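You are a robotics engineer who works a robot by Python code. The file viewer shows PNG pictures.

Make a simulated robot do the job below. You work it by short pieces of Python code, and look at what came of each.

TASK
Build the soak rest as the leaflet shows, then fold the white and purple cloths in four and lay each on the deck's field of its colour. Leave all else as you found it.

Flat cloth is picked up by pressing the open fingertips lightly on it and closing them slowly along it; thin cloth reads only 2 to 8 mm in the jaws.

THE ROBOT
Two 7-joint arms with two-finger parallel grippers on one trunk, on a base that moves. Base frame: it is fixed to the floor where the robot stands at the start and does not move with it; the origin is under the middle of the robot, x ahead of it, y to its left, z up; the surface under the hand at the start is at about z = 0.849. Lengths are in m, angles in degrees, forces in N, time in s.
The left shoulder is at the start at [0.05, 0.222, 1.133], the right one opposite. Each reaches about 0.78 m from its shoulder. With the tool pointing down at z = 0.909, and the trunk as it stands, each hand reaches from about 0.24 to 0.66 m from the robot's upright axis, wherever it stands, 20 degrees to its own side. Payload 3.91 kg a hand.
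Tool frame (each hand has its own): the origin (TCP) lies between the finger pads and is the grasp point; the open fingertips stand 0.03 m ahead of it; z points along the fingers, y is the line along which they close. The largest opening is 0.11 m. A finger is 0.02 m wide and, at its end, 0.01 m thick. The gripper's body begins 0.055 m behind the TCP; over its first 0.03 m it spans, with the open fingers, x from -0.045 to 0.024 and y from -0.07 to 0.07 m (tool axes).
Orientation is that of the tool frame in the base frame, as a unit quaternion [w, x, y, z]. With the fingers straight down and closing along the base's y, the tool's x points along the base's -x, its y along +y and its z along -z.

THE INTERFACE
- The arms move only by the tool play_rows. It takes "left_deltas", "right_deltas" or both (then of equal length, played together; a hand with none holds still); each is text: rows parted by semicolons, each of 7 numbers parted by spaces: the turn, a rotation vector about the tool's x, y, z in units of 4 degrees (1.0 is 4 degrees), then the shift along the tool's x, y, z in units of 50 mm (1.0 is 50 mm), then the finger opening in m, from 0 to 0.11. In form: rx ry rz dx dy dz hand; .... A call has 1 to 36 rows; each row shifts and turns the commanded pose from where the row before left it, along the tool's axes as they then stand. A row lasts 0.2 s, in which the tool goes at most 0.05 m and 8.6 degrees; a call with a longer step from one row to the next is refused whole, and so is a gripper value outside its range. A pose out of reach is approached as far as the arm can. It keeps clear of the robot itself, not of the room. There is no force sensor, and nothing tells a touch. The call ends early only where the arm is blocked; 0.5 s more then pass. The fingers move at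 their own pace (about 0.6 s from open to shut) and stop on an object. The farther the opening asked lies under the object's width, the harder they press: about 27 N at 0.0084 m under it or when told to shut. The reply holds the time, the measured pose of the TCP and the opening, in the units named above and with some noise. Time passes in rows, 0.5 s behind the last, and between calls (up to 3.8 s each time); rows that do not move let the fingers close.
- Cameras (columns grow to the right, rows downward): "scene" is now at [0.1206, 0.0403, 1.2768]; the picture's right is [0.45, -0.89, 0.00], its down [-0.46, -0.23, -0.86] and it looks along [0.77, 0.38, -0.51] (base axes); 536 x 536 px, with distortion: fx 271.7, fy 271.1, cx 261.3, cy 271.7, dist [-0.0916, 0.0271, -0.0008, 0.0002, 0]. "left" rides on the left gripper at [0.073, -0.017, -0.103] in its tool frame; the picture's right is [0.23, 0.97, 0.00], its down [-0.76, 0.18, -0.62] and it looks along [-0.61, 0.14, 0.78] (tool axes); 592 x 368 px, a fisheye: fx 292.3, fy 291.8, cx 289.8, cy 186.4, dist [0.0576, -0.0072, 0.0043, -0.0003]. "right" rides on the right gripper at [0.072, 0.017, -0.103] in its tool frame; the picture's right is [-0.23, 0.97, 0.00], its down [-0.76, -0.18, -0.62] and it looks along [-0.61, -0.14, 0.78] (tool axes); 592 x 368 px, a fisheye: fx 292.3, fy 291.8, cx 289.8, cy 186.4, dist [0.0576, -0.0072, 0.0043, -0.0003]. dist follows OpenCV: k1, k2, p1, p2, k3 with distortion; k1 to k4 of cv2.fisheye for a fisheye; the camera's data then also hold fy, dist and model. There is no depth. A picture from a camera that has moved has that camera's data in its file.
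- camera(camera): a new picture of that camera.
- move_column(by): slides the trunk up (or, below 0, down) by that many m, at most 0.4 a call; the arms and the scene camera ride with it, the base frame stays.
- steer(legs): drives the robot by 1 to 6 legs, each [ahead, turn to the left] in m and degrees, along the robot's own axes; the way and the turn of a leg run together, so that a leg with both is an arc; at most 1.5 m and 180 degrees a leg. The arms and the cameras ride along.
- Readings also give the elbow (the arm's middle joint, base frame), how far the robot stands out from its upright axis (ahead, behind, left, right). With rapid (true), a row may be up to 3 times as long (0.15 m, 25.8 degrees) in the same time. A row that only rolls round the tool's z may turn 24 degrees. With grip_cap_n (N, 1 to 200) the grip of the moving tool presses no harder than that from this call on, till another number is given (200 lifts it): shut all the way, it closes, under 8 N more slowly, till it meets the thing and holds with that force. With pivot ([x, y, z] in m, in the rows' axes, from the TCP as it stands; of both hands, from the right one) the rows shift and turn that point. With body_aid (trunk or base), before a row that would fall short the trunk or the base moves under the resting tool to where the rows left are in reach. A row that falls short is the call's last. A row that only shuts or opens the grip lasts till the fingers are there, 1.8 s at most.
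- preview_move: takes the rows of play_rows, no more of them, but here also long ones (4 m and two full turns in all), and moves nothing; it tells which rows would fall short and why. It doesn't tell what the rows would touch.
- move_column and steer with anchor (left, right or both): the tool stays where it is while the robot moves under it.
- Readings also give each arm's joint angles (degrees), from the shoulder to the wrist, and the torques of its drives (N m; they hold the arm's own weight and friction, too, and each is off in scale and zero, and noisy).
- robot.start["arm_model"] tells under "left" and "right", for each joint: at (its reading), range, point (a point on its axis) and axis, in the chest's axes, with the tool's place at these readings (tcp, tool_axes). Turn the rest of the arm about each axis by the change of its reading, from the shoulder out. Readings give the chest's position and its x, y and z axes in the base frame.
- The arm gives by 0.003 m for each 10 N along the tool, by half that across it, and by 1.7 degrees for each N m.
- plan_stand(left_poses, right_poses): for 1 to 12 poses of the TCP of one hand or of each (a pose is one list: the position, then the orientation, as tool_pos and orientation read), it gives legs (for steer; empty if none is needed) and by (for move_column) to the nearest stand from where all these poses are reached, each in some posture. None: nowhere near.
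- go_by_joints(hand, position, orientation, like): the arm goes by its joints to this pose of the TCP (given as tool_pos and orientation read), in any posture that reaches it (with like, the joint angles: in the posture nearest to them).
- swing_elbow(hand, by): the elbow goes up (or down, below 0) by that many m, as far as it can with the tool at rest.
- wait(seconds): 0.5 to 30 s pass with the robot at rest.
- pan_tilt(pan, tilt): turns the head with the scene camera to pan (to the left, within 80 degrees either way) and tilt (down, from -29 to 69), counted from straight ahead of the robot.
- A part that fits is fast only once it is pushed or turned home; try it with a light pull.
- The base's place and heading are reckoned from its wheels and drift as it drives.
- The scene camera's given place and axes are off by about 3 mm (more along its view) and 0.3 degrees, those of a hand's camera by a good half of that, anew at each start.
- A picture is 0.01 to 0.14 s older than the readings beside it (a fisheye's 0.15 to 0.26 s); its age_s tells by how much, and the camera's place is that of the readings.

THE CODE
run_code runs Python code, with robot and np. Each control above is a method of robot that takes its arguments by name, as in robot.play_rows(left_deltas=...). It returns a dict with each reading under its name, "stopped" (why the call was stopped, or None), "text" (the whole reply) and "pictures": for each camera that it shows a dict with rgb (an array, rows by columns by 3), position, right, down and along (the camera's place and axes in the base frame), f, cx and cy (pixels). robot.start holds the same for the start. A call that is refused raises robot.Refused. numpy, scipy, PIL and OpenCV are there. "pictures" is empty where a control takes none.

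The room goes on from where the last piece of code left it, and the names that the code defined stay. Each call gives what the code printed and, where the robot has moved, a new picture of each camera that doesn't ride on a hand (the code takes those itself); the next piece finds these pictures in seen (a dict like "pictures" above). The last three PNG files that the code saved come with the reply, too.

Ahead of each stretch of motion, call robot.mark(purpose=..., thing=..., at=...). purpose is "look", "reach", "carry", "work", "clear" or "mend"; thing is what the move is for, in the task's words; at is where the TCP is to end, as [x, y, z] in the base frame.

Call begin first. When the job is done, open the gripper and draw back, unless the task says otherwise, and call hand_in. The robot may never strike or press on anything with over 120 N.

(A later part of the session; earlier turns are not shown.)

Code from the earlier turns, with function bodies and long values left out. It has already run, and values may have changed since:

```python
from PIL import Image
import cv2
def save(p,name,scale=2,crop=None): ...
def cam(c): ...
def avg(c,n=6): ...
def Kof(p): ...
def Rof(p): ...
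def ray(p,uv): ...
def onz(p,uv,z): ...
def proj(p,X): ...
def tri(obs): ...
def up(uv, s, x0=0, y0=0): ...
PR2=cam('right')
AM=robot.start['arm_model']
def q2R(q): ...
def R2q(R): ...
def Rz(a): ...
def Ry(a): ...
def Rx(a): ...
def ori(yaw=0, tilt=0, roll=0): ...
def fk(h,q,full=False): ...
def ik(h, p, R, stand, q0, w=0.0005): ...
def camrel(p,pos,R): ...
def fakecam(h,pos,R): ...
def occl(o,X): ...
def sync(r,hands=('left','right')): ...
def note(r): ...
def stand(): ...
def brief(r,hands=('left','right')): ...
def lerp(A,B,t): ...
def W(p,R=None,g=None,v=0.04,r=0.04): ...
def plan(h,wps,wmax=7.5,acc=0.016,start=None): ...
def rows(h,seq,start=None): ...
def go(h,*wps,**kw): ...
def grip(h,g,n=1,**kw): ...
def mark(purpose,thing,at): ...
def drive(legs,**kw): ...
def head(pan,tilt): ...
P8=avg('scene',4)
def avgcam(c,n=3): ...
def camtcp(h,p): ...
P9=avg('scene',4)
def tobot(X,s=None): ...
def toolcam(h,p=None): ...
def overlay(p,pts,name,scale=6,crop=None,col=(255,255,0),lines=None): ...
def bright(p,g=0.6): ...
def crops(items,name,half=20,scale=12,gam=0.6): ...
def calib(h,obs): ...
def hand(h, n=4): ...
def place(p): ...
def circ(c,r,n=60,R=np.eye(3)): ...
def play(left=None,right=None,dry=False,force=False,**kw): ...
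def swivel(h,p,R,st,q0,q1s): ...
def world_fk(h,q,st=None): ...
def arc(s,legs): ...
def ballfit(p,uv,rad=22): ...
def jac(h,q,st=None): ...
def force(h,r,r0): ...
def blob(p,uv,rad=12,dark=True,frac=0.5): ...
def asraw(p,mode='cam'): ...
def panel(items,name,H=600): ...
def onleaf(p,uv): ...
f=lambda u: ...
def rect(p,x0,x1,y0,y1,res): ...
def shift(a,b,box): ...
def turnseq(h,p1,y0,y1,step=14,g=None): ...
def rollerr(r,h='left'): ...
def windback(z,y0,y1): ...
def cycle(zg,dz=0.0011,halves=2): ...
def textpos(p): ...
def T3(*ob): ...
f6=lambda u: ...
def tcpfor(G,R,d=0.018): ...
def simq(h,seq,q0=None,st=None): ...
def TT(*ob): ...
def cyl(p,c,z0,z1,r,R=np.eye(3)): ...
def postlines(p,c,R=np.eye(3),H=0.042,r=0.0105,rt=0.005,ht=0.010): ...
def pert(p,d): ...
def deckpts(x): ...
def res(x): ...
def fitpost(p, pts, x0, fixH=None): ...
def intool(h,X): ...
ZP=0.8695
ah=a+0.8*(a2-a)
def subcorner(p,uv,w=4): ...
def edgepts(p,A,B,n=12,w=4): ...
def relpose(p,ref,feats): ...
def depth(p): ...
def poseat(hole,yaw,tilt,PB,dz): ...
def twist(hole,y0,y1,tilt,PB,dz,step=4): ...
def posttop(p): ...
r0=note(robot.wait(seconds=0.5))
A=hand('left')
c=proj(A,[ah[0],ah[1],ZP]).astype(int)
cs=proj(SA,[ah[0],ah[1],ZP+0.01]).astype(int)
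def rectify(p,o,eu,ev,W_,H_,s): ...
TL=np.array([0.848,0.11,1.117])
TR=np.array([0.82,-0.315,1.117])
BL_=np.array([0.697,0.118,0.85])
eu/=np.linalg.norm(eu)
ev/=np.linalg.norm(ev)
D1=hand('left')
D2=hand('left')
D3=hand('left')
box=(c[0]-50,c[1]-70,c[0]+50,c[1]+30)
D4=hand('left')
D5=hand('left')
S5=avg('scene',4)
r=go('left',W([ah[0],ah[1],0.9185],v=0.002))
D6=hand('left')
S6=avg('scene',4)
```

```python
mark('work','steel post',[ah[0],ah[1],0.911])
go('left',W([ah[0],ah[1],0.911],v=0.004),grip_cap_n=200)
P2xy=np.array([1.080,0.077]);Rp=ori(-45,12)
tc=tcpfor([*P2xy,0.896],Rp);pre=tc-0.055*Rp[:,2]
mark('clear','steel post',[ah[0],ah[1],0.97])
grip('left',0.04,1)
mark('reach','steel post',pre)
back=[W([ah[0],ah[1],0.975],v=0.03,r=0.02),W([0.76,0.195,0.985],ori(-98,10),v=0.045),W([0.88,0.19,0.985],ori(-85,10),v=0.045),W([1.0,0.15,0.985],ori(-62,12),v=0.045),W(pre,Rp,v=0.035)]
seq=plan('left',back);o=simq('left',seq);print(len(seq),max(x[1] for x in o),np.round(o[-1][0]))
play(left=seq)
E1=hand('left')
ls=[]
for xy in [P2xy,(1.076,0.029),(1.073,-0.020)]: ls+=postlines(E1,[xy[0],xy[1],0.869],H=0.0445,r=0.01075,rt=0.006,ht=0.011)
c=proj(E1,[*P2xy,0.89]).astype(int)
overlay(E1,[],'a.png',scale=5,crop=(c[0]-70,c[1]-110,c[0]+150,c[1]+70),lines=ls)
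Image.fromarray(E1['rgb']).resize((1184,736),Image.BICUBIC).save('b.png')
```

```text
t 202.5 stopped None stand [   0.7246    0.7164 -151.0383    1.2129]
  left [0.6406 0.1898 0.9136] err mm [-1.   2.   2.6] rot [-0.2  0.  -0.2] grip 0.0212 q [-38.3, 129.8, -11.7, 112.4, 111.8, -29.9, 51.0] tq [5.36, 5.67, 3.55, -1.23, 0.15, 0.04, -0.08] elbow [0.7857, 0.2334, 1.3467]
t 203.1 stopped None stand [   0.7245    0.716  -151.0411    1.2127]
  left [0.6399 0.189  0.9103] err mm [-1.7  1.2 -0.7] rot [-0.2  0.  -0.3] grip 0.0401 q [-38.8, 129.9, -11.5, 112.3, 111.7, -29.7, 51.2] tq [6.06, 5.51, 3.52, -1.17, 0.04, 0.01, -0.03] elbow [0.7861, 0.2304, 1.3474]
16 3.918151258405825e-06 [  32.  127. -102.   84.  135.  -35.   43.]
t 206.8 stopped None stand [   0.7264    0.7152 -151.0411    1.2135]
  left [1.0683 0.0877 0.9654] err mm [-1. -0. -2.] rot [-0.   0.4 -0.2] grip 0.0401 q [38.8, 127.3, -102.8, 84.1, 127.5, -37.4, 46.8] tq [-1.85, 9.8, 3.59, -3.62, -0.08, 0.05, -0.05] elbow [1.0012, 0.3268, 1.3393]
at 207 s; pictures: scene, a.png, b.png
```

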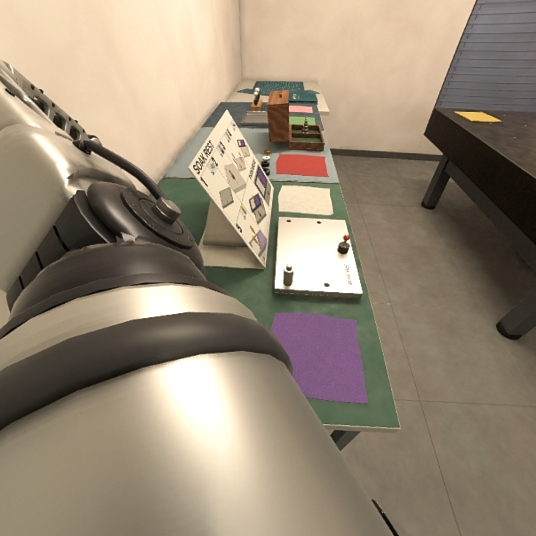

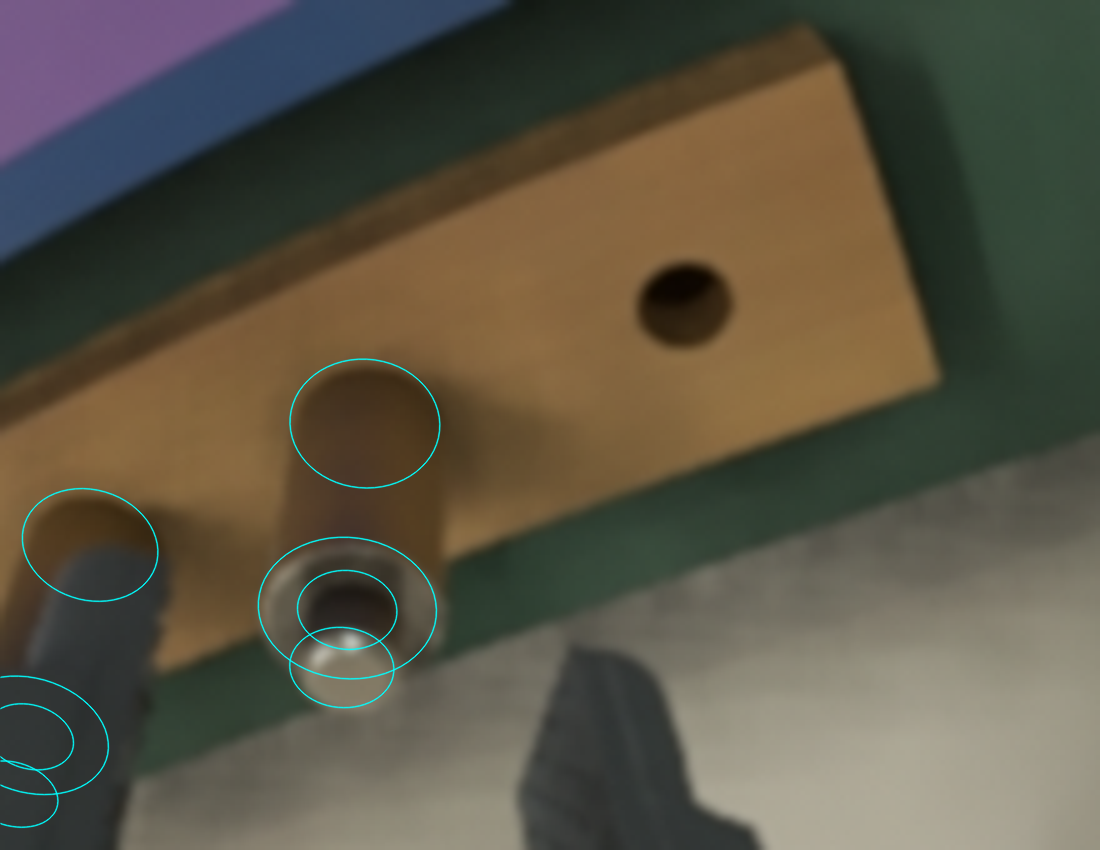

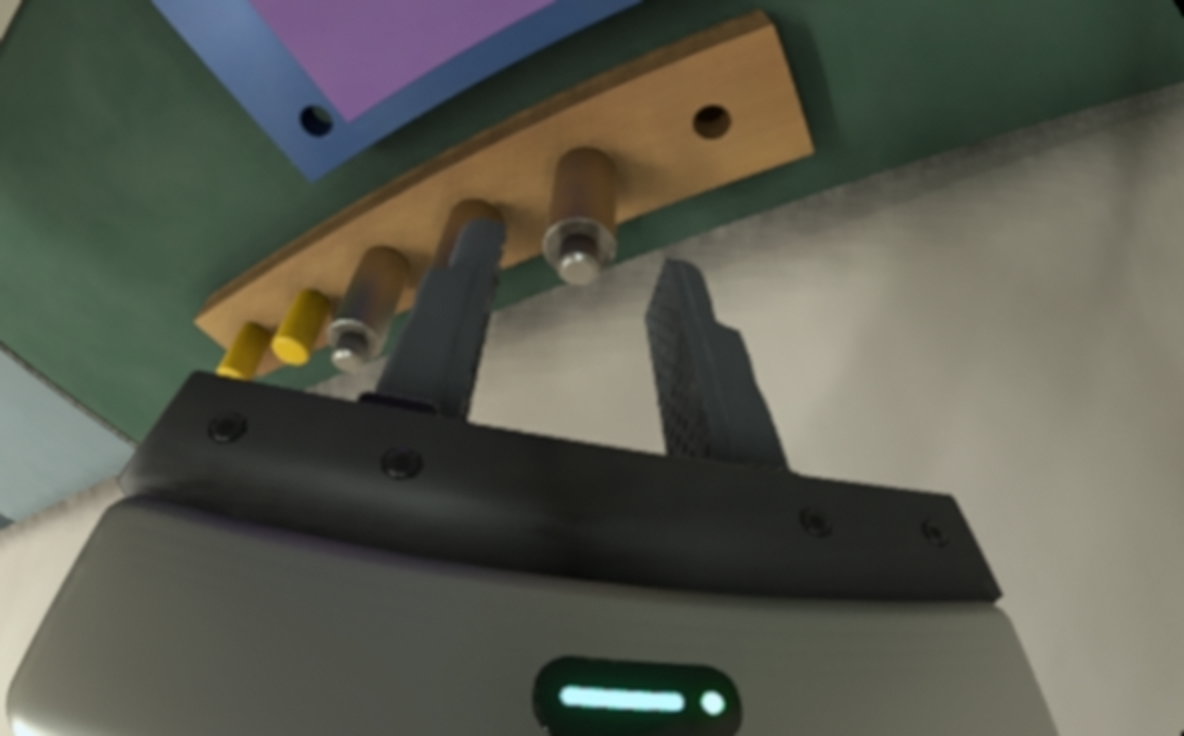

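```python
def pickpost(xy,Rp,zg=0.896,thing='steel post'):
    tc=tcpfor([*xy,zg],Rp)
    mark('reach',thing,tc)
    seq=plan('left',[W(tc,Rp,v=0.025)]);play(left=seq,show=False)
    r=grip('left',0.0,1)
    return tc,Rp.T@(np.array([*xy,0.869])-tc),r
P2xy=np.array([1.0806,0.0770])
tc,PB,r=pickpost(P2xy,Rp);E2=hand('left')
assert 0.018<r['left_grip_width']<0.024
hFL=np.array([0.552,0.193,ZP]);Rh=ori(-112,12);seat=hFL-Rh@PB
mark('carry','steel post',seat)
wps=[W(tc+[0,0,0.025],v=0.015,r=0.005),W(tc+[0,0,0.065],v=0.035,r=0.02),W([1.0,0.16,0.995],ori(-62,12),v=0.045),W([0.88,0.19,1.0],ori(-85,10),v=0.045),W([0.72,0.2,1.005],ori(-100,10),v=0.045),W(seat+[0,0,0.085],Rh,v=0.04,r=0.03),W(seat+[0,0,0.04],Rh,v=0.025)]
seq=plan('left',wps);o=simq('left',seq);print(len(seq),max(x[1] for x in o),np.round(o[-1][0]))
rh=play(left=seq)
E3=hand('left')
def showhole(p,hole,PB,name='a.png',H=0.0445,r=0.01075,rt=0.006,ht=0.011,z=None):
    pb=p['cmd'][0]+p['cmd'][1]@PB
    uv=proj(p,hole);b,ax=blob(p,uv,16);hh=onz(p,b,hole[2]);print('hole',np.round(hh,4),np.round(ax,1),'post base',np.round(pb,4))
    ls=postlines(p,pb,H=H,r=r,rt=rt,ht=ht)+cyl(p,pb,-ht,-ht,rt)+[proj(p,circ(hh,0.0065))]
    overlay(p,[b],name,scale=6,crop=(uv[0]-70,uv[1]-30,uv[0]+70,uv[1]+130),lines=ls)
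    return hh
hh=showhole(E3,hFL,PB)
Image.fromarray(E3['rgb']).resize((1184,736),Image.BICUBIC).save('b.png')
```

```text
t 208.6 stopped None stand [   0.7264    0.7153 -151.0411    1.2135]
  left [1.0754 0.0794 0.9117] err mm [-2.6 -0.2 -1.9] rot [-0. -0. -0.] grip 0.0213 q [44.0, 118.9, -111.4, 77.5, 128.5, -32.8, 45.7] tq [-1.64, 9.42, 3.1, -3.75, -0.09, 0.1, -0.05] elbow [1.0027, 0.3066, 1.3031]
19 3.0063286487407228e-06 [-41. 138.   2. 114.  95. -33.  87.]
t 212.8 stopped None stand [   0.7264    0.7151 -151.0411    1.2135]
  left [0.5524 0.197  0.9519] err mm [-1.   0.5 -2.2] rot [ 0.2  0.2 -0.1] grip 0.0213 q [-43.3, 128.6, 10.2, 113.9, 88.0, -42.9, 87.7] tq [7.06, 5.19, 6.02, -1.67, -0.3, 0.09, 0.03] elbow [0.7775, 0.228, 1.3384]
hole [0.5502 0.1936 0.8695] [16.8 19.1] post base [0.552  0.193  0.9095]
at 213 s; pictures: scene, a.png, b.png
```

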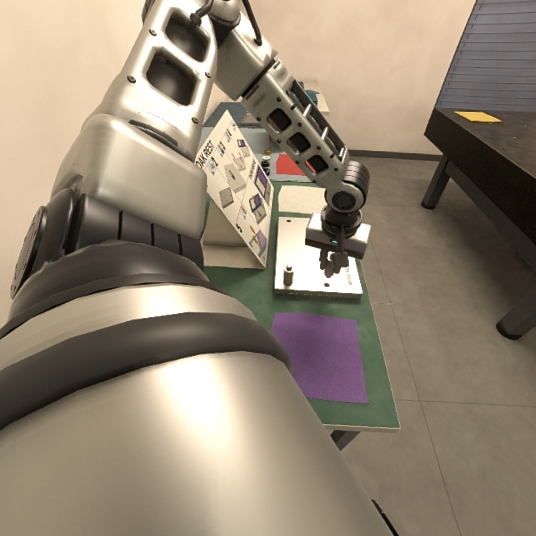

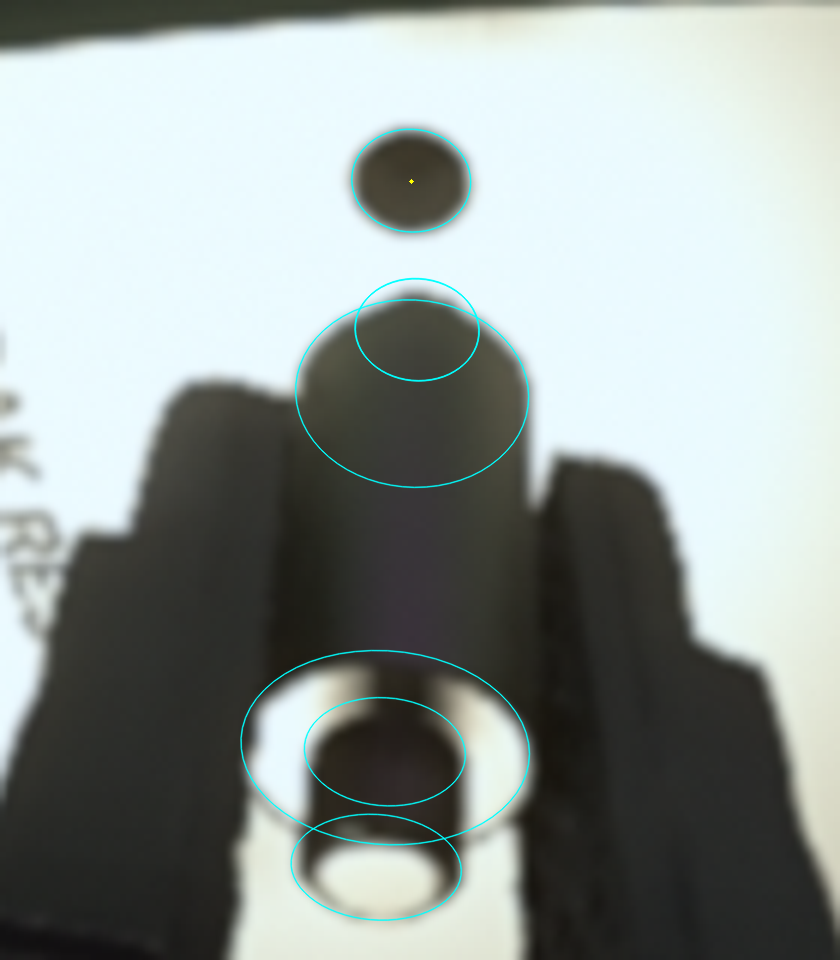

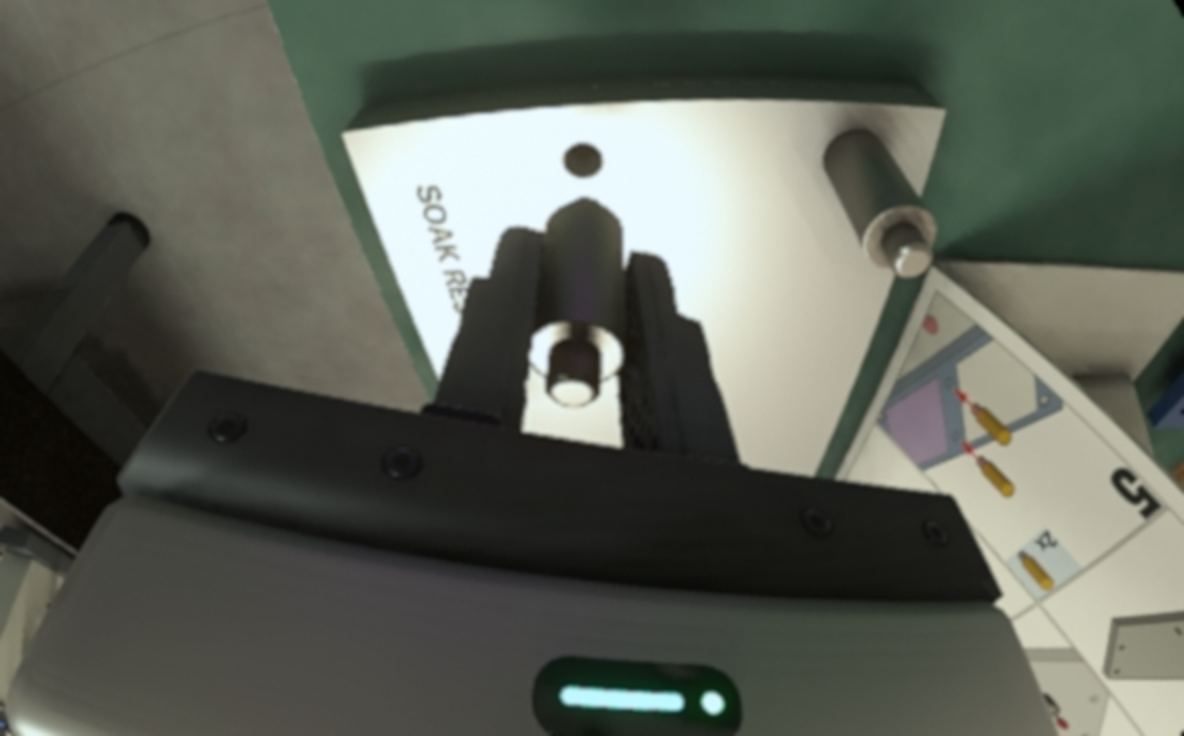

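```python
hFL=np.array([0.5504,0.1940,ZP]);seat=hFL-Rh@PB
mark('carry','steel post',seat)
r=go('left',W(seat+[0,0,0.018],v=0.012,r=0.003),W(seat+[0,0,0.002],v=0.005))
print(force('left',r,rh));E4=hand('left')
def showseat(ps,PB,name='a.png'):
    c=proj(ps[0],ps[0]['cmd'][0]+ps[0]['cmd'][1]@PB).astype(int)
    panel([(p,(c[0]-50,c[1]-60,c[0]+50,c[1]+90),0.7) for p in ps],name)
showseat([E3,E4],PB)
```

```text
t 214.3 stopped None stand [   0.7264    0.715  -151.0411    1.2135]
  left [0.5512 0.1983 0.9142] err mm [-0.6  0.8 -1.9] rot [-0.1 -0.  -0. ] grip 0.0213 q [-51.8, 130.4, 12.0, 111.5, 82.4, -38.6, 93.4] tq [7.04, 4.26, 6.23, -0.3, 0.12, 0.27, 0.06] elbow [0.7529, 0.2201, 1.3218]
[1.8201 3.1624 2.104 ]
at 214 s; pictures: scene, a.png
```

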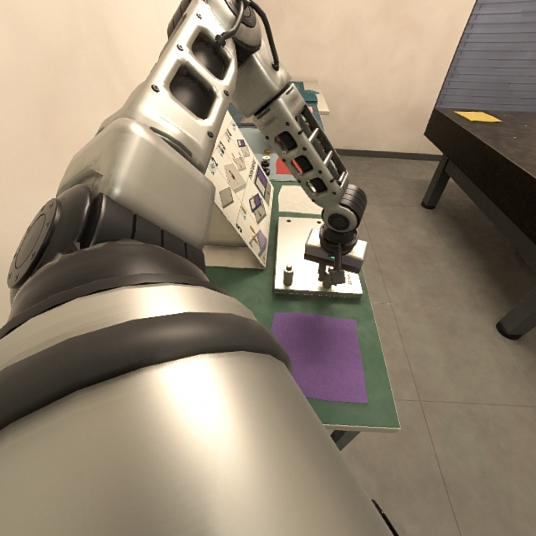

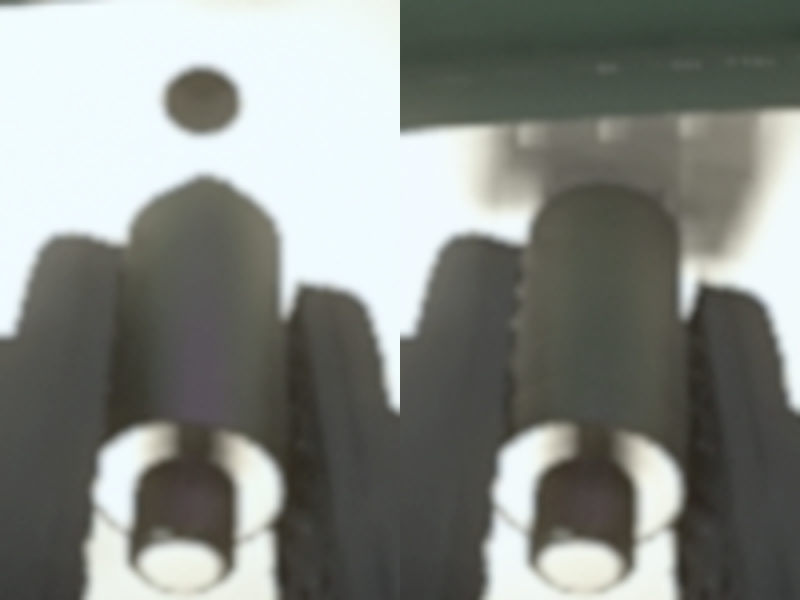

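```python
mark('work','steel post',seat-[0,0,0.006])
r=go('left',W(seat-[0,0,0.006],v=0.004));print(force('left',r,rh));E5=hand('left')
mark('clear','steel post',seat+[0,0,0.07])
play(left=[(seat-[0,0,0.001],Rh,0.0)],show=False);grip('left',0.04,1,show=False)
E6=hand('left')
P3xy=np.array([1.0772,0.0285]);Rp=ori(-55,24)
tc=tcpfor([*P3xy,0.896],Rp);pre=tc-0.06*Rp[:,2]
mark('reach','steel post',pre)
back=[W(seat+[0,0.005,0.075],v=0.035,r=0.025),W([0.72,0.2,0.995],ori(-100,12),v=0.045),W([0.88,0.19,0.995],ori(-85,14),v=0.045),W([1.0,0.13,0.99],ori(-66,20),v=0.045),W(pre,Rp,v=0.035)]
seq=plan('left',back);o=simq('left',seq);print(len(seq),max(x[1] for x in o),np.round(o[-1][0]))
play(left=seq)
F1=hand('left')
ls=[]
for xy in [P3xy,(1.0738,-0.020)]: ls+=postlines(F1,[xy[0],xy[1],0.869],H=0.0445,r=0.01075,rt=0.006,ht=0.011)
c=proj(F1,[*P3xy,0.89]).astype(int)
overlay(F1,[],'a.png',scale=5,crop=(c[0]-100,c[1]-80,c[0]+100,c[1]+80),lines=ls)
showseat([E4,E5,E6],PB,'b.png')
```

```text
t 215.1 stopped None stand [   0.7271    0.7171 -151.0283    1.214 ]
  left [0.5505 0.1984 0.9142] err mm [-1.3  0.9  6.1] rot [-0.3 -0.   0. ] grip 0.0213 q [-52.6, 130.7, 12.3, 111.1, 82.0, -38.5, 93.8] tq [3.55, 3.36, 4.01, 1.73, 0.66, 0.95, 0.09] elbow [0.7528, 0.2201, 1.3204]
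[ 3.0597  5.7805 -6.4222]
18 4.107437876489464e-06 [ 31. 126. -99.  89. 111. -23.  58.]
t 220.0 stopped None stand [   0.7261    0.7158 -151.0411    1.2148]
  left [1.0575 0.0562 0.9656] err mm [-1.5  1.7 -1.7] rot [ 0.1  0.2 -0.2] grip 0.0407 q [32.3, 126.0, -99.6, 89.1, 109.6, -23.4, 58.2] tq [-1.72, 11.06, 3.46, -3.17, -0.31, 0.24, 0.04] elbow [0.9904, 0.317, 1.348]
at 220 s; pictures: scene, a.png, b.png
```

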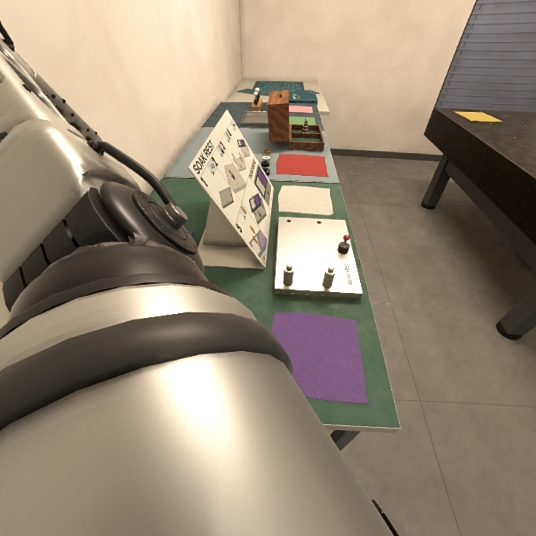

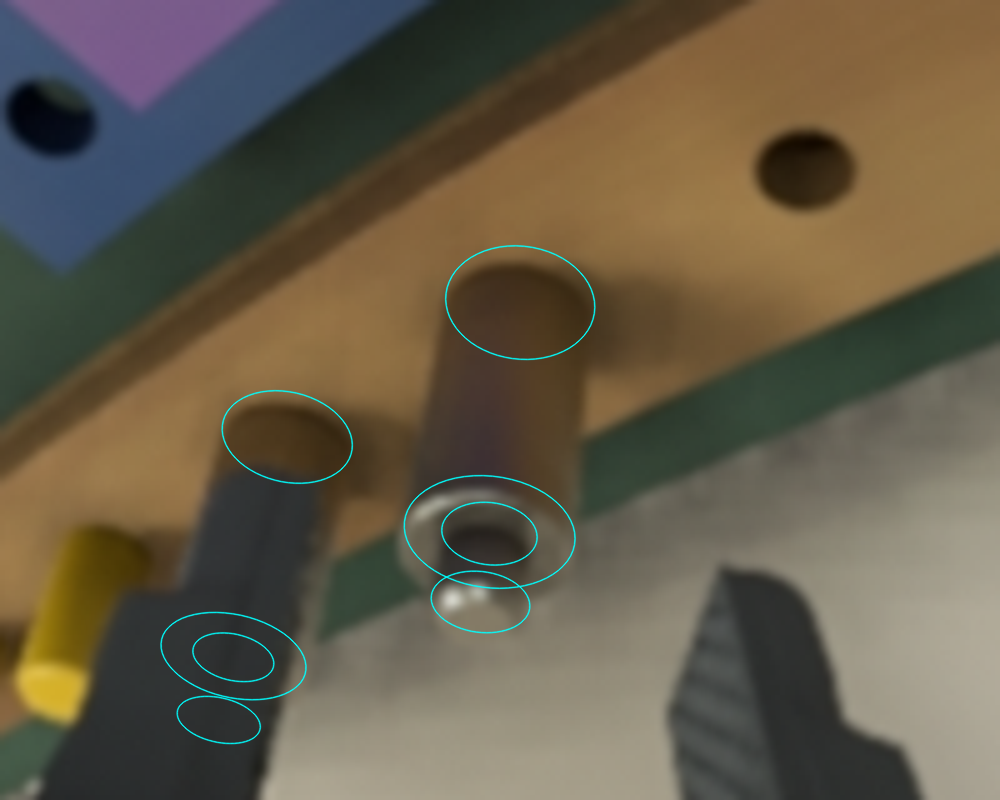

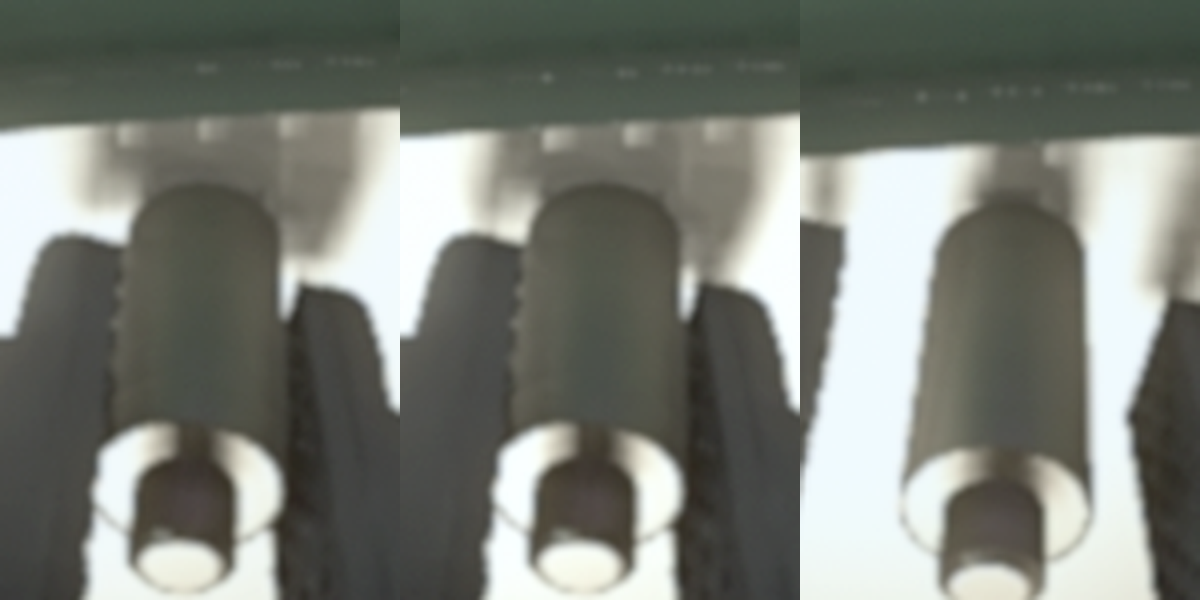

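```python
P3xy=np.array([1.0782,0.0270])
tc,PB,r=pickpost(P3xy,Rp);F2=hand('left')
assert 0.018<r['left_grip_width']<0.024
hBR=np.array([0.6245,-0.0645,ZP]);Rh=ori(-108,24);seat=hBR-Rh@PB
mark('carry','steel post',seat)
wps=[W(tc+[0,0,0.025],v=0.015,r=0.005),W(tc+[0,0,0.07],v=0.035,r=0.02),W([1.0,0.14,0.995],ori(-66,20),v=0.045),W([0.87,0.20,1.0],ori(-85,14),v=0.045),W([0.68,0.18,1.005],ori(-100,16),v=0.045,r=0.06),W(seat+[0,0.02,0.08],Rh,v=0.045,r=0.03),W(seat+[0,0,0.04],Rh,v=0.025)]
seq=plan('left',wps);o=simq('left',seq);print(len(seq),max(x[1] for x in o),np.round(o[-1][0]))
rh=play(left=seq)
F3=hand('left')
hh=showhole(F3,hBR,PB)
Image.fromarray(F3['rgb']).resize((1184,736),Image.BICUBIC).save('b.png')
```

```text
t 221.7 stopped None stand [   0.7262    0.7159 -151.0383    1.2148]
  left [1.073  0.0324 0.9112] err mm [-1.  -0.6 -1.2] rot [ 0.1  0.2 -0. ] grip 0.0217 q [40.0, 115.1, -108.7, 76.4, 113.8, -21.4, 52.8] tq [-1.55, 10.12, 3.62, -3.2, -0.18, 0.26, 0.05] elbow [0.9908, 0.2882, 1.2956]
21 6.6296924139833685e-06 [-56. 116.  14.  68. 108. -37.  38.]
t 226.4 stopped None stand [   0.7261    0.7157 -151.0411    1.2147]
  left [ 0.6259 -0.0552  0.9515] err mm [-0.9  2.3 -1.4] rot [-0.   0.1 -0.1] grip 0.0217 q [-57.2, 113.0, 19.2, 68.7, 102.1, -39.2, 40.2] tq [7.14, 6.72, 6.51, -3.1, -0.32, 0.37, -0.02] elbow [0.8203, 0.2042, 1.2653]
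hole [ 0.6241 -0.0644  0.8695] [15.8 20.5] post base [ 0.6245 -0.0645  0.9095]
at 226 s; pictures: scene, a.png, b.png
```

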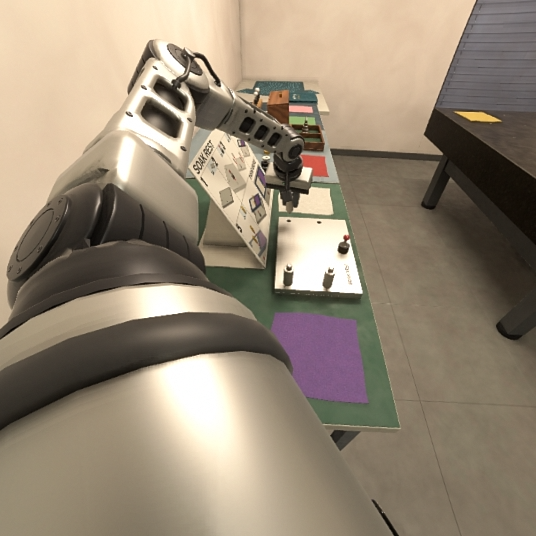

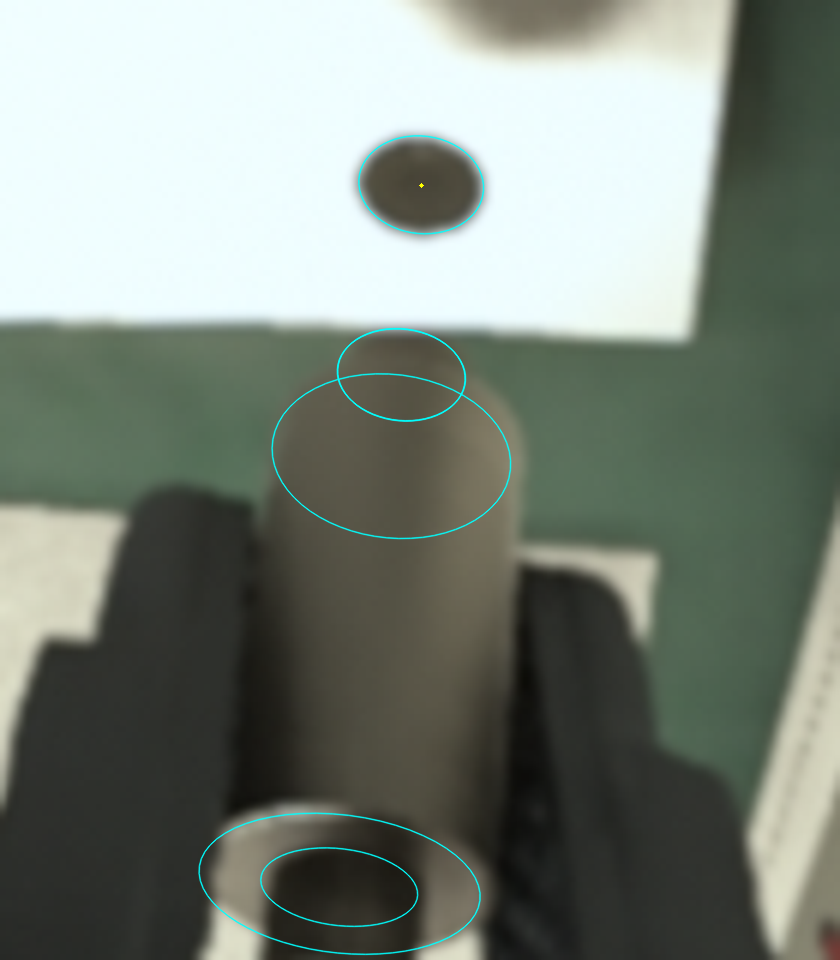

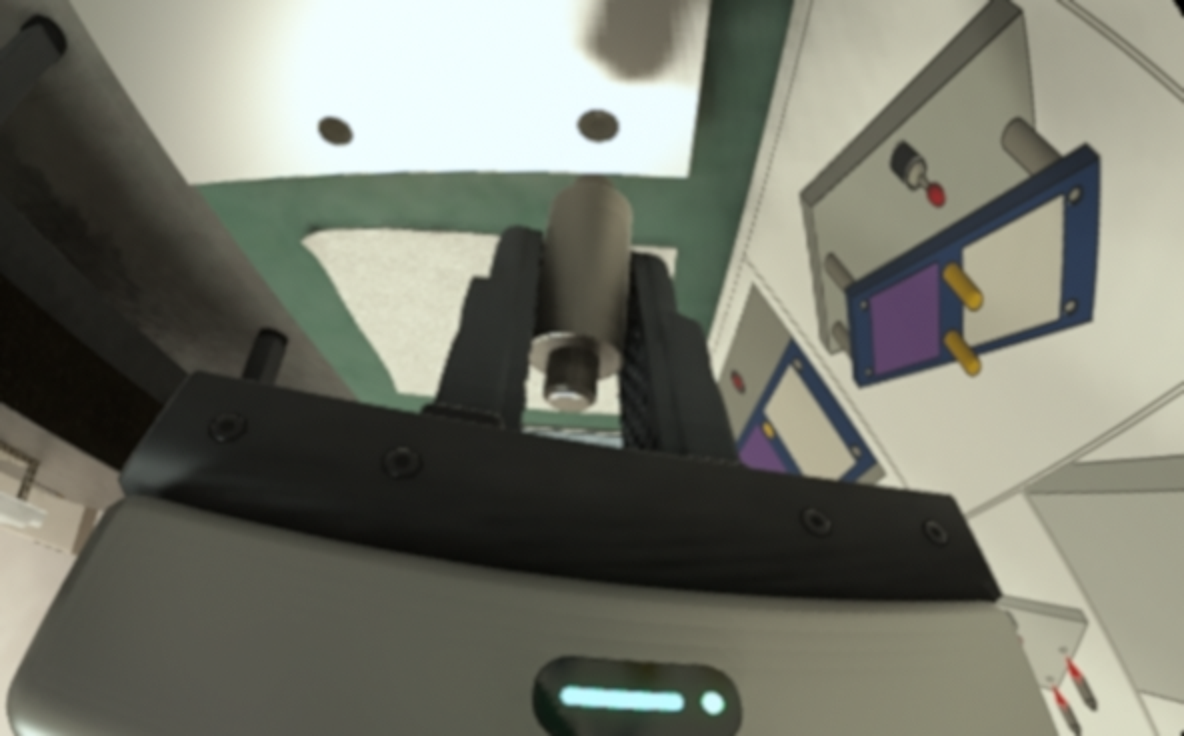

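```python
hFRm=onz(F3,blob(F3,(167.5,65),14)[0],ZP);print('FR',hFRm)
PB3=PB+[0.0006,0.0005,0]
hBR=np.array([0.6243,-0.0638,ZP]);seat=hBR-Rh@PB3
mark('carry','steel post',seat)
r=go('left',W(seat+[0,0,0.018],v=0.012,r=0.003),W(seat+[0,0,0.002],v=0.005))
print(force('left',r,rh));F4=hand('left')
showseat([F3,F4],PB)
```

```text
FR [ 0.5343 -0.0586  0.8695]
t 227.8 stopped None stand [   0.7261    0.7153 -151.0383    1.2146]
  left [ 0.6251 -0.0563  0.915 ] err mm [-0.8  0.9 -0.2] rot [-0.2  0.1 -0.2] grip 0.0217 q [-67.1, 115.3, 21.7, 65.3, 105.1, -33.3, 40.2] tq [7.1, 5.06, 6.36, -2.63, 0.24, 0.26, -0.02] elbow [0.8048, 0.2013, 1.2526]
[3.5552 4.1923 3.4404]
at 228 s; pictures: scene, a.png
```

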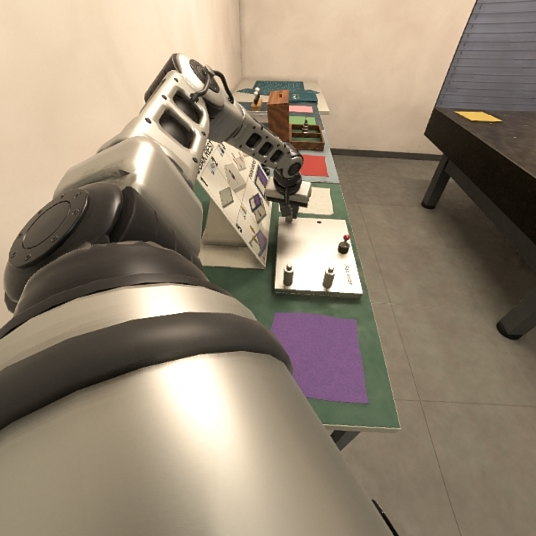

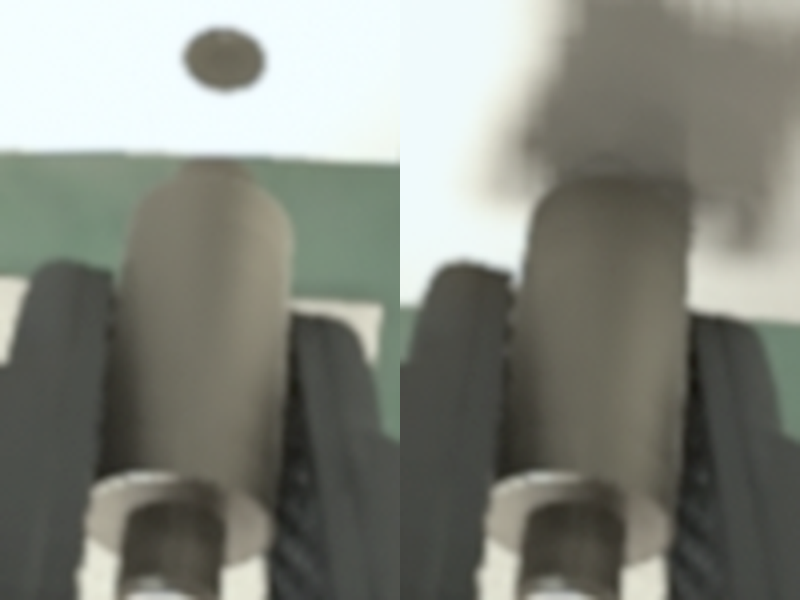

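```python
print(np.array(AM['left']['range']))
mark('work','steel post',seat-[0,0,0.005])
r=go('left',W(seat-[0,0,0.005],v=0.004));print(force('left',r,rh));F5=hand('left')
mark('clear','steel post',seat+[0,0,0.07])
play(left=[(seat-[0,0,0.0],Rh,0.0)],show=False);grip('left',0.04,1,show=False)
F6=hand('left')
P4xy=np.array([1.0750,-0.0215]);Rp=ori(-58,26)
tc=tcpfor([*P4xy,0.896],Rp);pre=tc-0.06*Rp[:,2]
mark('reach','steel post',pre)
back=[W(seat+[0.003,0.02,0.07],v=0.035,r=0.025),W([0.68,0.18,0.995],ori(-100,16),v=0.045,r=0.06),W([0.88,0.19,0.995],ori(-85,14),v=0.045),W([1.0,0.11,0.99],ori(-68,22),v=0.045),W(pre,Rp,v=0.035)]
seq=plan('left',back);o=simq('left',seq);print(len(seq),max(x[1] for x in o),np.round(o[-1][0]))
print(np.round(simq('left',[(tc,Rp,0)],q0=o[-1][0])[0][0]))
play(left=seq)
G1=hand('left')
ls=postlines(G1,[*P4xy,0.869],H=0.0445,r=0.01075,rt=0.006,ht=0.011)
c=proj(G1,[*P4xy,0.89]).astype(int)
overlay(G1,[],'a.png',scale=5,crop=(c[0]-120,c[1]-80,c[0]+100,c[1]+80),lines=ls)
showseat([F4,F5,F6],PB,'b.png')
```

```text
[[ -66.  170.]
 [ -23.  147.]
 [-147.  147.]
 [   2.  144.]
 [-164.  164.]
 [-115.  115.]
 [-172.  172.]]
t 228.6 stopped None stand [   0.7254    0.7168 -151.0283    1.2149]
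  left [ 0.6253 -0.0561  0.9139] err mm [-0.6  1.1  5.7] rot [-0.5  0.  -0.2] grip 0.0217 q [-65.8, 118.7, 14.7, 65.0, 112.2, -29.5, 38.3] tq [5.15, 4.58, 3.66, 0.78, 0.95, -0.04, 0.02] elbow [0.7898, 0.2026, 1.2559]
[ 5.8496 11.5712  1.4253]
20 9.913946432399243e-06 [ 32. 120. -97.  78. 115. -26.  50.]
[  41.  109. -107.   64.  122.  -24.   42.]
t 234.3 stopped None stand [   0.7269    0.7148 -151.0411    1.2135]
  left [1.0549 0.0068 0.9662] err mm [-2.  -0.7  0.1] rot [-0.1  0.1 -0.3] grip 0.0406 q [34.6, 119.9, -97.0, 78.1, 112.3, -26.9, 51.0] tq [-0.58, 10.61, 3.58, -3.92, -0.07, 0.14, -0.08] elbow [0.9872, 0.3004, 1.3199]
at 234 s; pictures: scene, a.png, b.png
```

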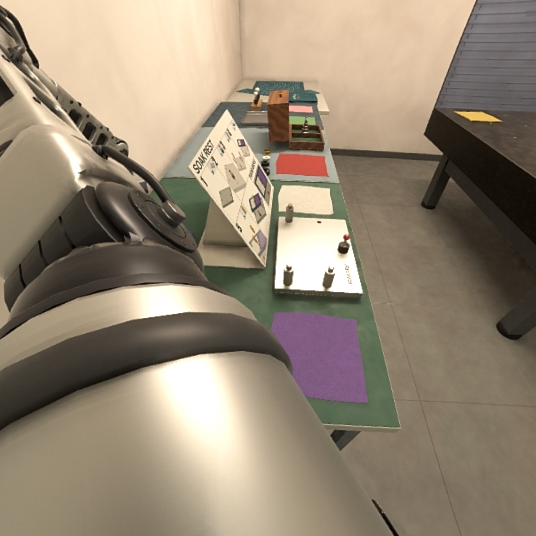

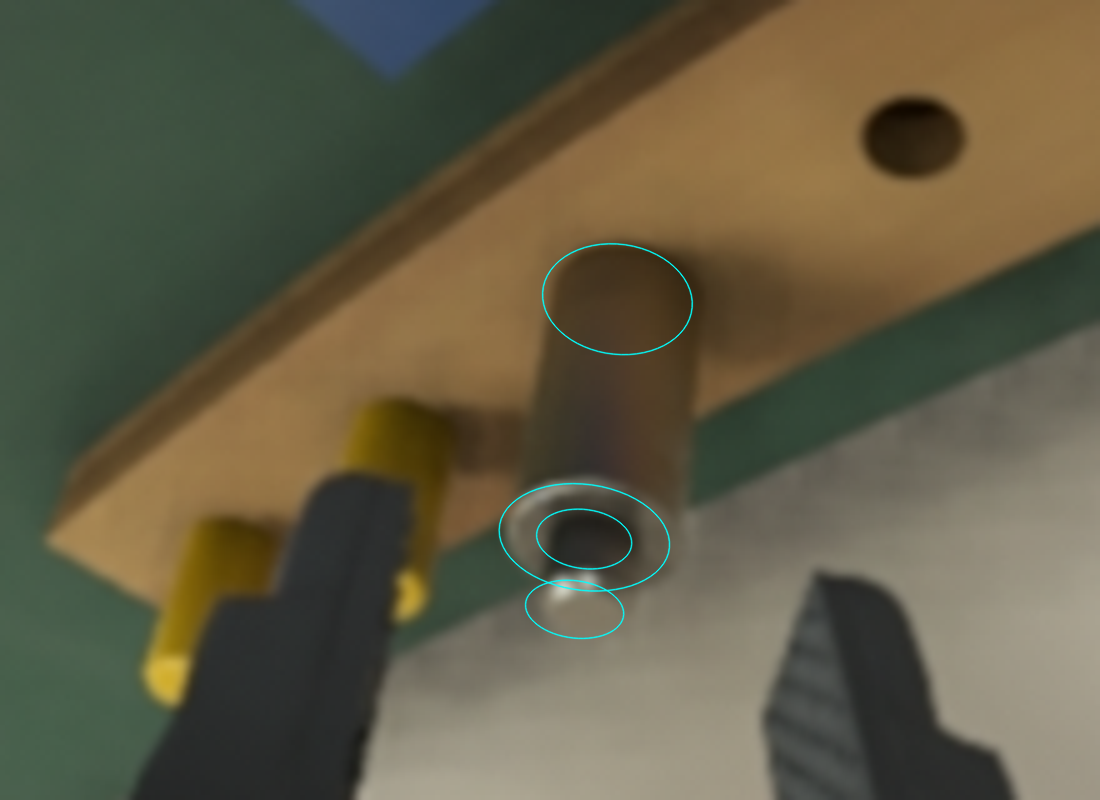

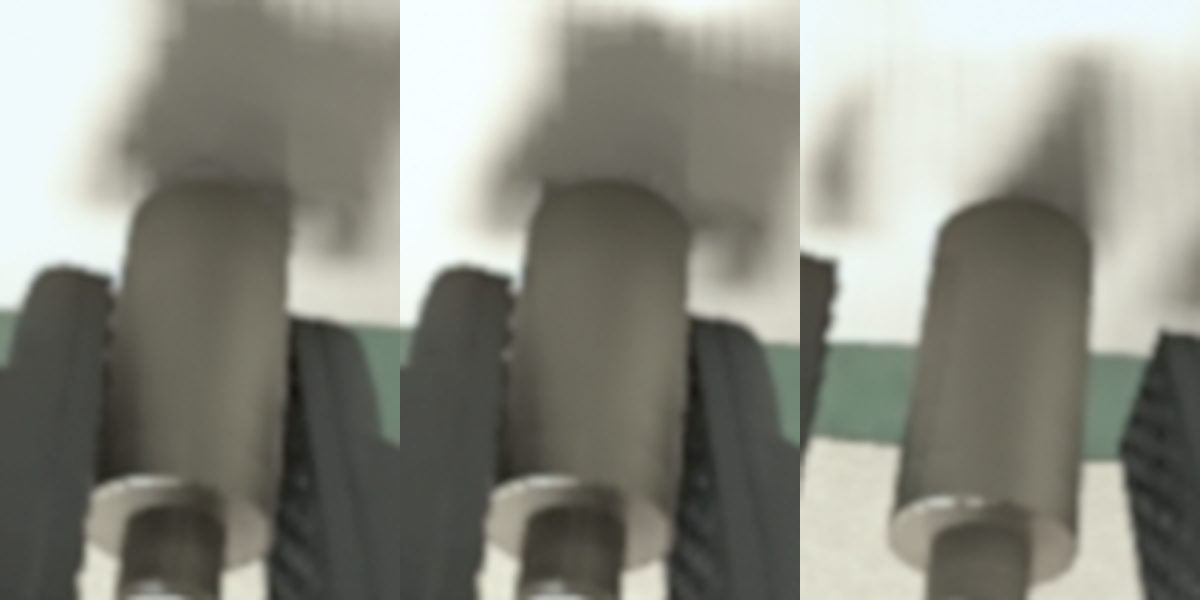

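```python
P4xy=np.array([1.0760,-0.0210])
tc=tcpfor([*P4xy,0.896],Rp);PBt=Rp.T@(np.array([*P4xy,0.869])-tc)
hFR=np.array([0.5345,-0.0582,ZP])
def path4(Rh):
    seat=hFR-Rh@PBt
    return seat,[W(tc+[0,0,0.025],v=0.015,r=0.005),W(tc+[-0.005,0.01,0.07],v=0.035,r=0.02),W([1.0,0.12,0.995],ori(-68,22),v=0.045),W([0.87,0.20,1.0],ori(-85,14),v=0.045),W([0.68,0.18,1.005],ori(-102,16),v=0.045,r=0.06),W(seat+[0.01,0.02,0.08],Rh,v=0.045,r=0.03),W(seat+[0,0,0.04],Rh,v=0.025)]
for yaw in (-110,-120,-130,-140):
    Rh=ori(yaw,26);seat,wps=path4(Rh)
    seq=plan('left',wps+[W(seat)],start=(tc,Rp,0.0));o=simq('left',[(tc,Rp,0)]+seq);print(yaw,len(seq),round(max(x[1] for x in o),4),np.round(o[-1][0]),np.round(o[-1][3][[3,5]],3).tolist())
```

```text
-110 24 0.0255 [-64. 136.  -0.  68. 130. -19.  40.] [[0.713, 0.219, 1.29], [0.583, 0.047, 1.097]]
-120 24 0.0237 [-64. 135.  -0.  67. 142. -17.  18.] [[0.721, 0.216, 1.287], [0.595, 0.04, 1.096]]
-130 24 0.0236 [-64. 133.  -0.  66. 157. -17.  -7.] [[0.729, 0.213, 1.285], [0.606, 0.033, 1.095]]
-140 24 0.0254 [-64. 130.   3.  65. 162. -20. -24.] [[0.743, 0.209, 1.28], [0.616, 0.025, 1.096]]
at 234 s; pictures: none, as the robot has not moved
```

```python
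s0=stand()
for dz in (0,-0.03,-0.06,-0.09):
  for tilt in (26,34,42):
    Rp_=ori(-58,tilt);tc_=tcpfor([*P4xy,0.896],Rp_);PB_=Rp_.T@(np.array([*P4xy,0.869])-tc_)
    Rh=ori(-112,tilt);seat=hFR-Rh@PB_
    wps=[W(tc_+[0,0,0.025],v=0.015,r=0.005),W(tc_+[-0.005,0.01,0.07],v=0.035,r=0.02),W([1.0,0.12,0.995],ori(-68,22),v=0.045),W([0.87,0.20,1.0],ori(-85,14),v=0.045),W([0.68,0.18,1.005],ori(-102,16),v=0.045,r=0.06),W(seat+[0.01,0.02,0.08],Rh,v=0.045,r=0.03),W(seat+[0,0,0.04],Rh,v=0.025),W(seat)]
    seq=plan('left',wps,start=(tc_,Rp_,0.0));o=simq('left',[(tc_,Rp_,0)]+seq,st=(s0[0],s0[1],s0[2],s0[3]+dz))
    print(dz,tilt,round(max(x[1] for x in o),4),np.round(o[-1][0]),'minq1',round(min(x[0][0] for x in o)),'maxq2',round(max(x[0][1] for x in o)))
```

```text
0 26 0.025 [-64. 136.  -0.  68. 132. -18.  36.] minq1 -64 maxq2 145
0 34 0.0194 [-64. 136.  -0.  72.  97. -12.  71.] minq1 -64 maxq2 144
0 42 0.0 [ 47.  66. -60.  71.  41. -48.  60.] minq1 47 maxq2 143
-0.03 26 0.0044 [ 75.  64. -88.  59.  73. -57.  41.] minq1 29 maxq2 145
-0.03 34 0.0044 [ 74.  68. -90.  68.  63. -50.  53.] minq1 24 maxq2 145
-0.03 42 0.0044 [ 73.  71. -92.  75.  49. -45.  66.] minq1 30 maxq2 145
-0.06 26 0.0002 [  96.   64. -116.   61.   85.  -53.   42.] minq1 33 maxq2 145
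-0.06 34 0.0003 [  98.   68. -119.   70.   72.  -47.   55.] minq1 26 maxq2 145
-0.06 42 0.0002 [  98.   70. -121.   77.   56.  -43.   69.] minq1 47 maxq2 145
-0.09 26 0.0001 [ 80.  66. -82.  63.  71. -66.  39.] minq1 35 maxq2 145
-0.09 34 0.0001 [ 78.  71. -84.  72.  63. -59.  49.] minq1 27 maxq2 145
-0.09 42 0.0001 [ 77.  74. -87.  79.  52. -53.  59.] minq1 43 maxq2 145
at 234 s; pictures: none, as the robot has not moved
```

```python
qBR=[-57.2, 113.0, 19.2, 68.7, 102.1, -39.2, 40.2]
for dz in (0,-0.03,-0.06,-0.09,-0.12):
  for tilt in (18,26,34):
    Rp_=ori(-58,tilt);tc_=tcpfor([*P4xy,0.896],Rp_);PB_=Rp_.T@(np.array([*P4xy,0.869])-tc_)
    Rh=ori(-112,tilt);seat=hFR-Rh@PB_
    seq=plan('left',[W(seat+[0,0,0.04],Rh),W(seat-[0,0,0.005])],start=(np.array([0.626,-0.055,0.97]),ori(-108,24),0.0))
    o=simq('left',seq,q0=qBR,st=(s0[0],s0[1],s0[2],s0[3]+dz))
    print(dz,tilt,round(max(x[1] for x in o),4),np.round(o[-1][0]))
```

```text
0 18 0.0364 [-64. 136.  -0.  65. 145. -25.  24.]
0 26 0.0281 [-64. 136.  -0.  68. 131. -18.  38.]
0 34 0.0229 [-64. 135.  -0.  73.  94. -12.  73.]
-0.03 18 0.021 [-64. 138.  -0.  60. 150. -31.  20.]
-0.03 26 0.0105 [-64. 137.  -0.  64. 139. -23.  30.]
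-0.03 34 0.0029 [-64. 137.   0.  69. 112. -15.  57.]
-0.06 18 0.0086 [-64. 139.  -0.  55. 154. -38.  16.]
-0.06 26 0.0 [-64. 130.  16.  61. 119. -35.  37.]
-0.06 34 0.0 [-62. 125.  20.  70.  91. -30.  59.]
-0.09 18 0.0 [-64. 136.  10.  50. 143. -47.  20.]
-0.09 26 0.0 [-62. 125.  26.  62. 108. -43.  40.]
-0.09 34 0.0 [-57. 123.  19.  72.  92. -34.  56.]
-0.12 18 0.0 [-64. 128.  31.  51. 119. -57.  27.]
-0.12 26 0.0 [-57. 124.  25.  63. 108. -47.  39.]
-0.12 34 0.0 [-52. 123.  19.  73.  93. -38.  53.]
at 234 s; pictures: none, as the robot has not moved
```

```python
tc,PB,r=pickpost(P4xy,Rp);G2=hand('left')
assert 0.018<r['left_grip_width']<0.024
Rh=ori(-112,26);seat=hFR-Rh@PB
mark('carry','steel post',seat)
wps=[W(tc+[0,0,0.025],v=0.015,r=0.005),W(tc+[-0.005,0.01,0.07],v=0.035,r=0.02),W([1.0,0.12,0.995],ori(-68,22),v=0.045),W([0.87,0.195,1.0],ori(-85,14),v=0.045),W([0.68,0.17,1.01],ori(-102,16),v=0.045,r=0.06),W(seat+[0,0,0.135],Rh,v=0.045)]
seq=plan('left',wps);o=simq('left',seq);print(len(seq),max(x[1] for x in o),np.round(o[-1][0]),max(x[0][1] for x in o))
r=play(left=seq)
r=note(robot.move_column(by=-0.09));print(r['text'])
```

```text
t 236.1 stopped None stand [   0.7269    0.7148 -151.0411    1.2135]
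  left [ 1.07   -0.0131  0.9105] err mm [-1.8  1.2 -1.7] rot [-0.1  0.2 -0.4] grip 0.0215 q [43.7, 109.1, -108.8, 64.7, 119.3, -24.4, 43.0] tq [-1.27, 10.47, 3.11, -3.64, -0.28, 0.21, 0.02] elbow [0.984, 0.2737, 1.2666]
22 4.192671608844568e-06 [-52. 128.  17.  63. 115. -46.  36.] 144.02390579142693
t 240.9 stopped None stand [   0.7268    0.7146 -151.0411    1.2138]
  left [ 0.5371 -0.0479  1.0482] err mm [-0.4  3.   0.5] rot [ 0.1  0.1 -0.4] grip 0.0215 q [-52.0, 125.3, 20.9, 64.7, 110.2, -47.5, 37.6] tq [8.89, 5.75, 6.38, -3.77, -0.48, 0.4, -0.03] elbow [0.7737, 0.2148, 1.3092]
time_s: 242.5
left_tool_pos: [0.5369, -0.0471, 0.9576]
left_orientation: [0.125, 0.809, 0.543, -0.189]
left_grip_width: 0.0215
left_joint angles: [-51.8, 125.5, 20.5, 64.6, 110.6, -47.3, 37.5]
left_joint torques: [8.47, 6.44, 6.23, -3.91, -0.43, 0.41, 0.03]
left_elbow: [0.7737, 0.2133, 1.2182]
right_tool_pos: [0.2289, 0.8305, 1.0009]
right_orientation: [0.001, 0.968, 0.25, -0.001]
right_grip_width: 0.1099
right_joint angles: [86.0, 74.3, -72.2, 113.1, -85.4, 103.2, -140.8]
right_joint torques: [6.34, 0.47, 3.95, -0.24, -0.01, -0.14, 0.03]
right_elbow: [0.3527, 1.0838, 1.122]
trunk travel left (down, up): [-0.366, 0.117]
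robot x, y, heading: [0.7265, 0.7132, -151.0]
stands out: [0.567, 0.293, 0.618, 0.569]
chest position: [0.7267, 0.7158, 1.1234]
chest axes: [[-0.875, -0.4842, -0.0001], [0.4842, -0.875, -0.0001], [0.0, -0.0001, 1.0]]
head pan, tilt: [62.0, 45.0]
at 242 s; pictures: scene
```

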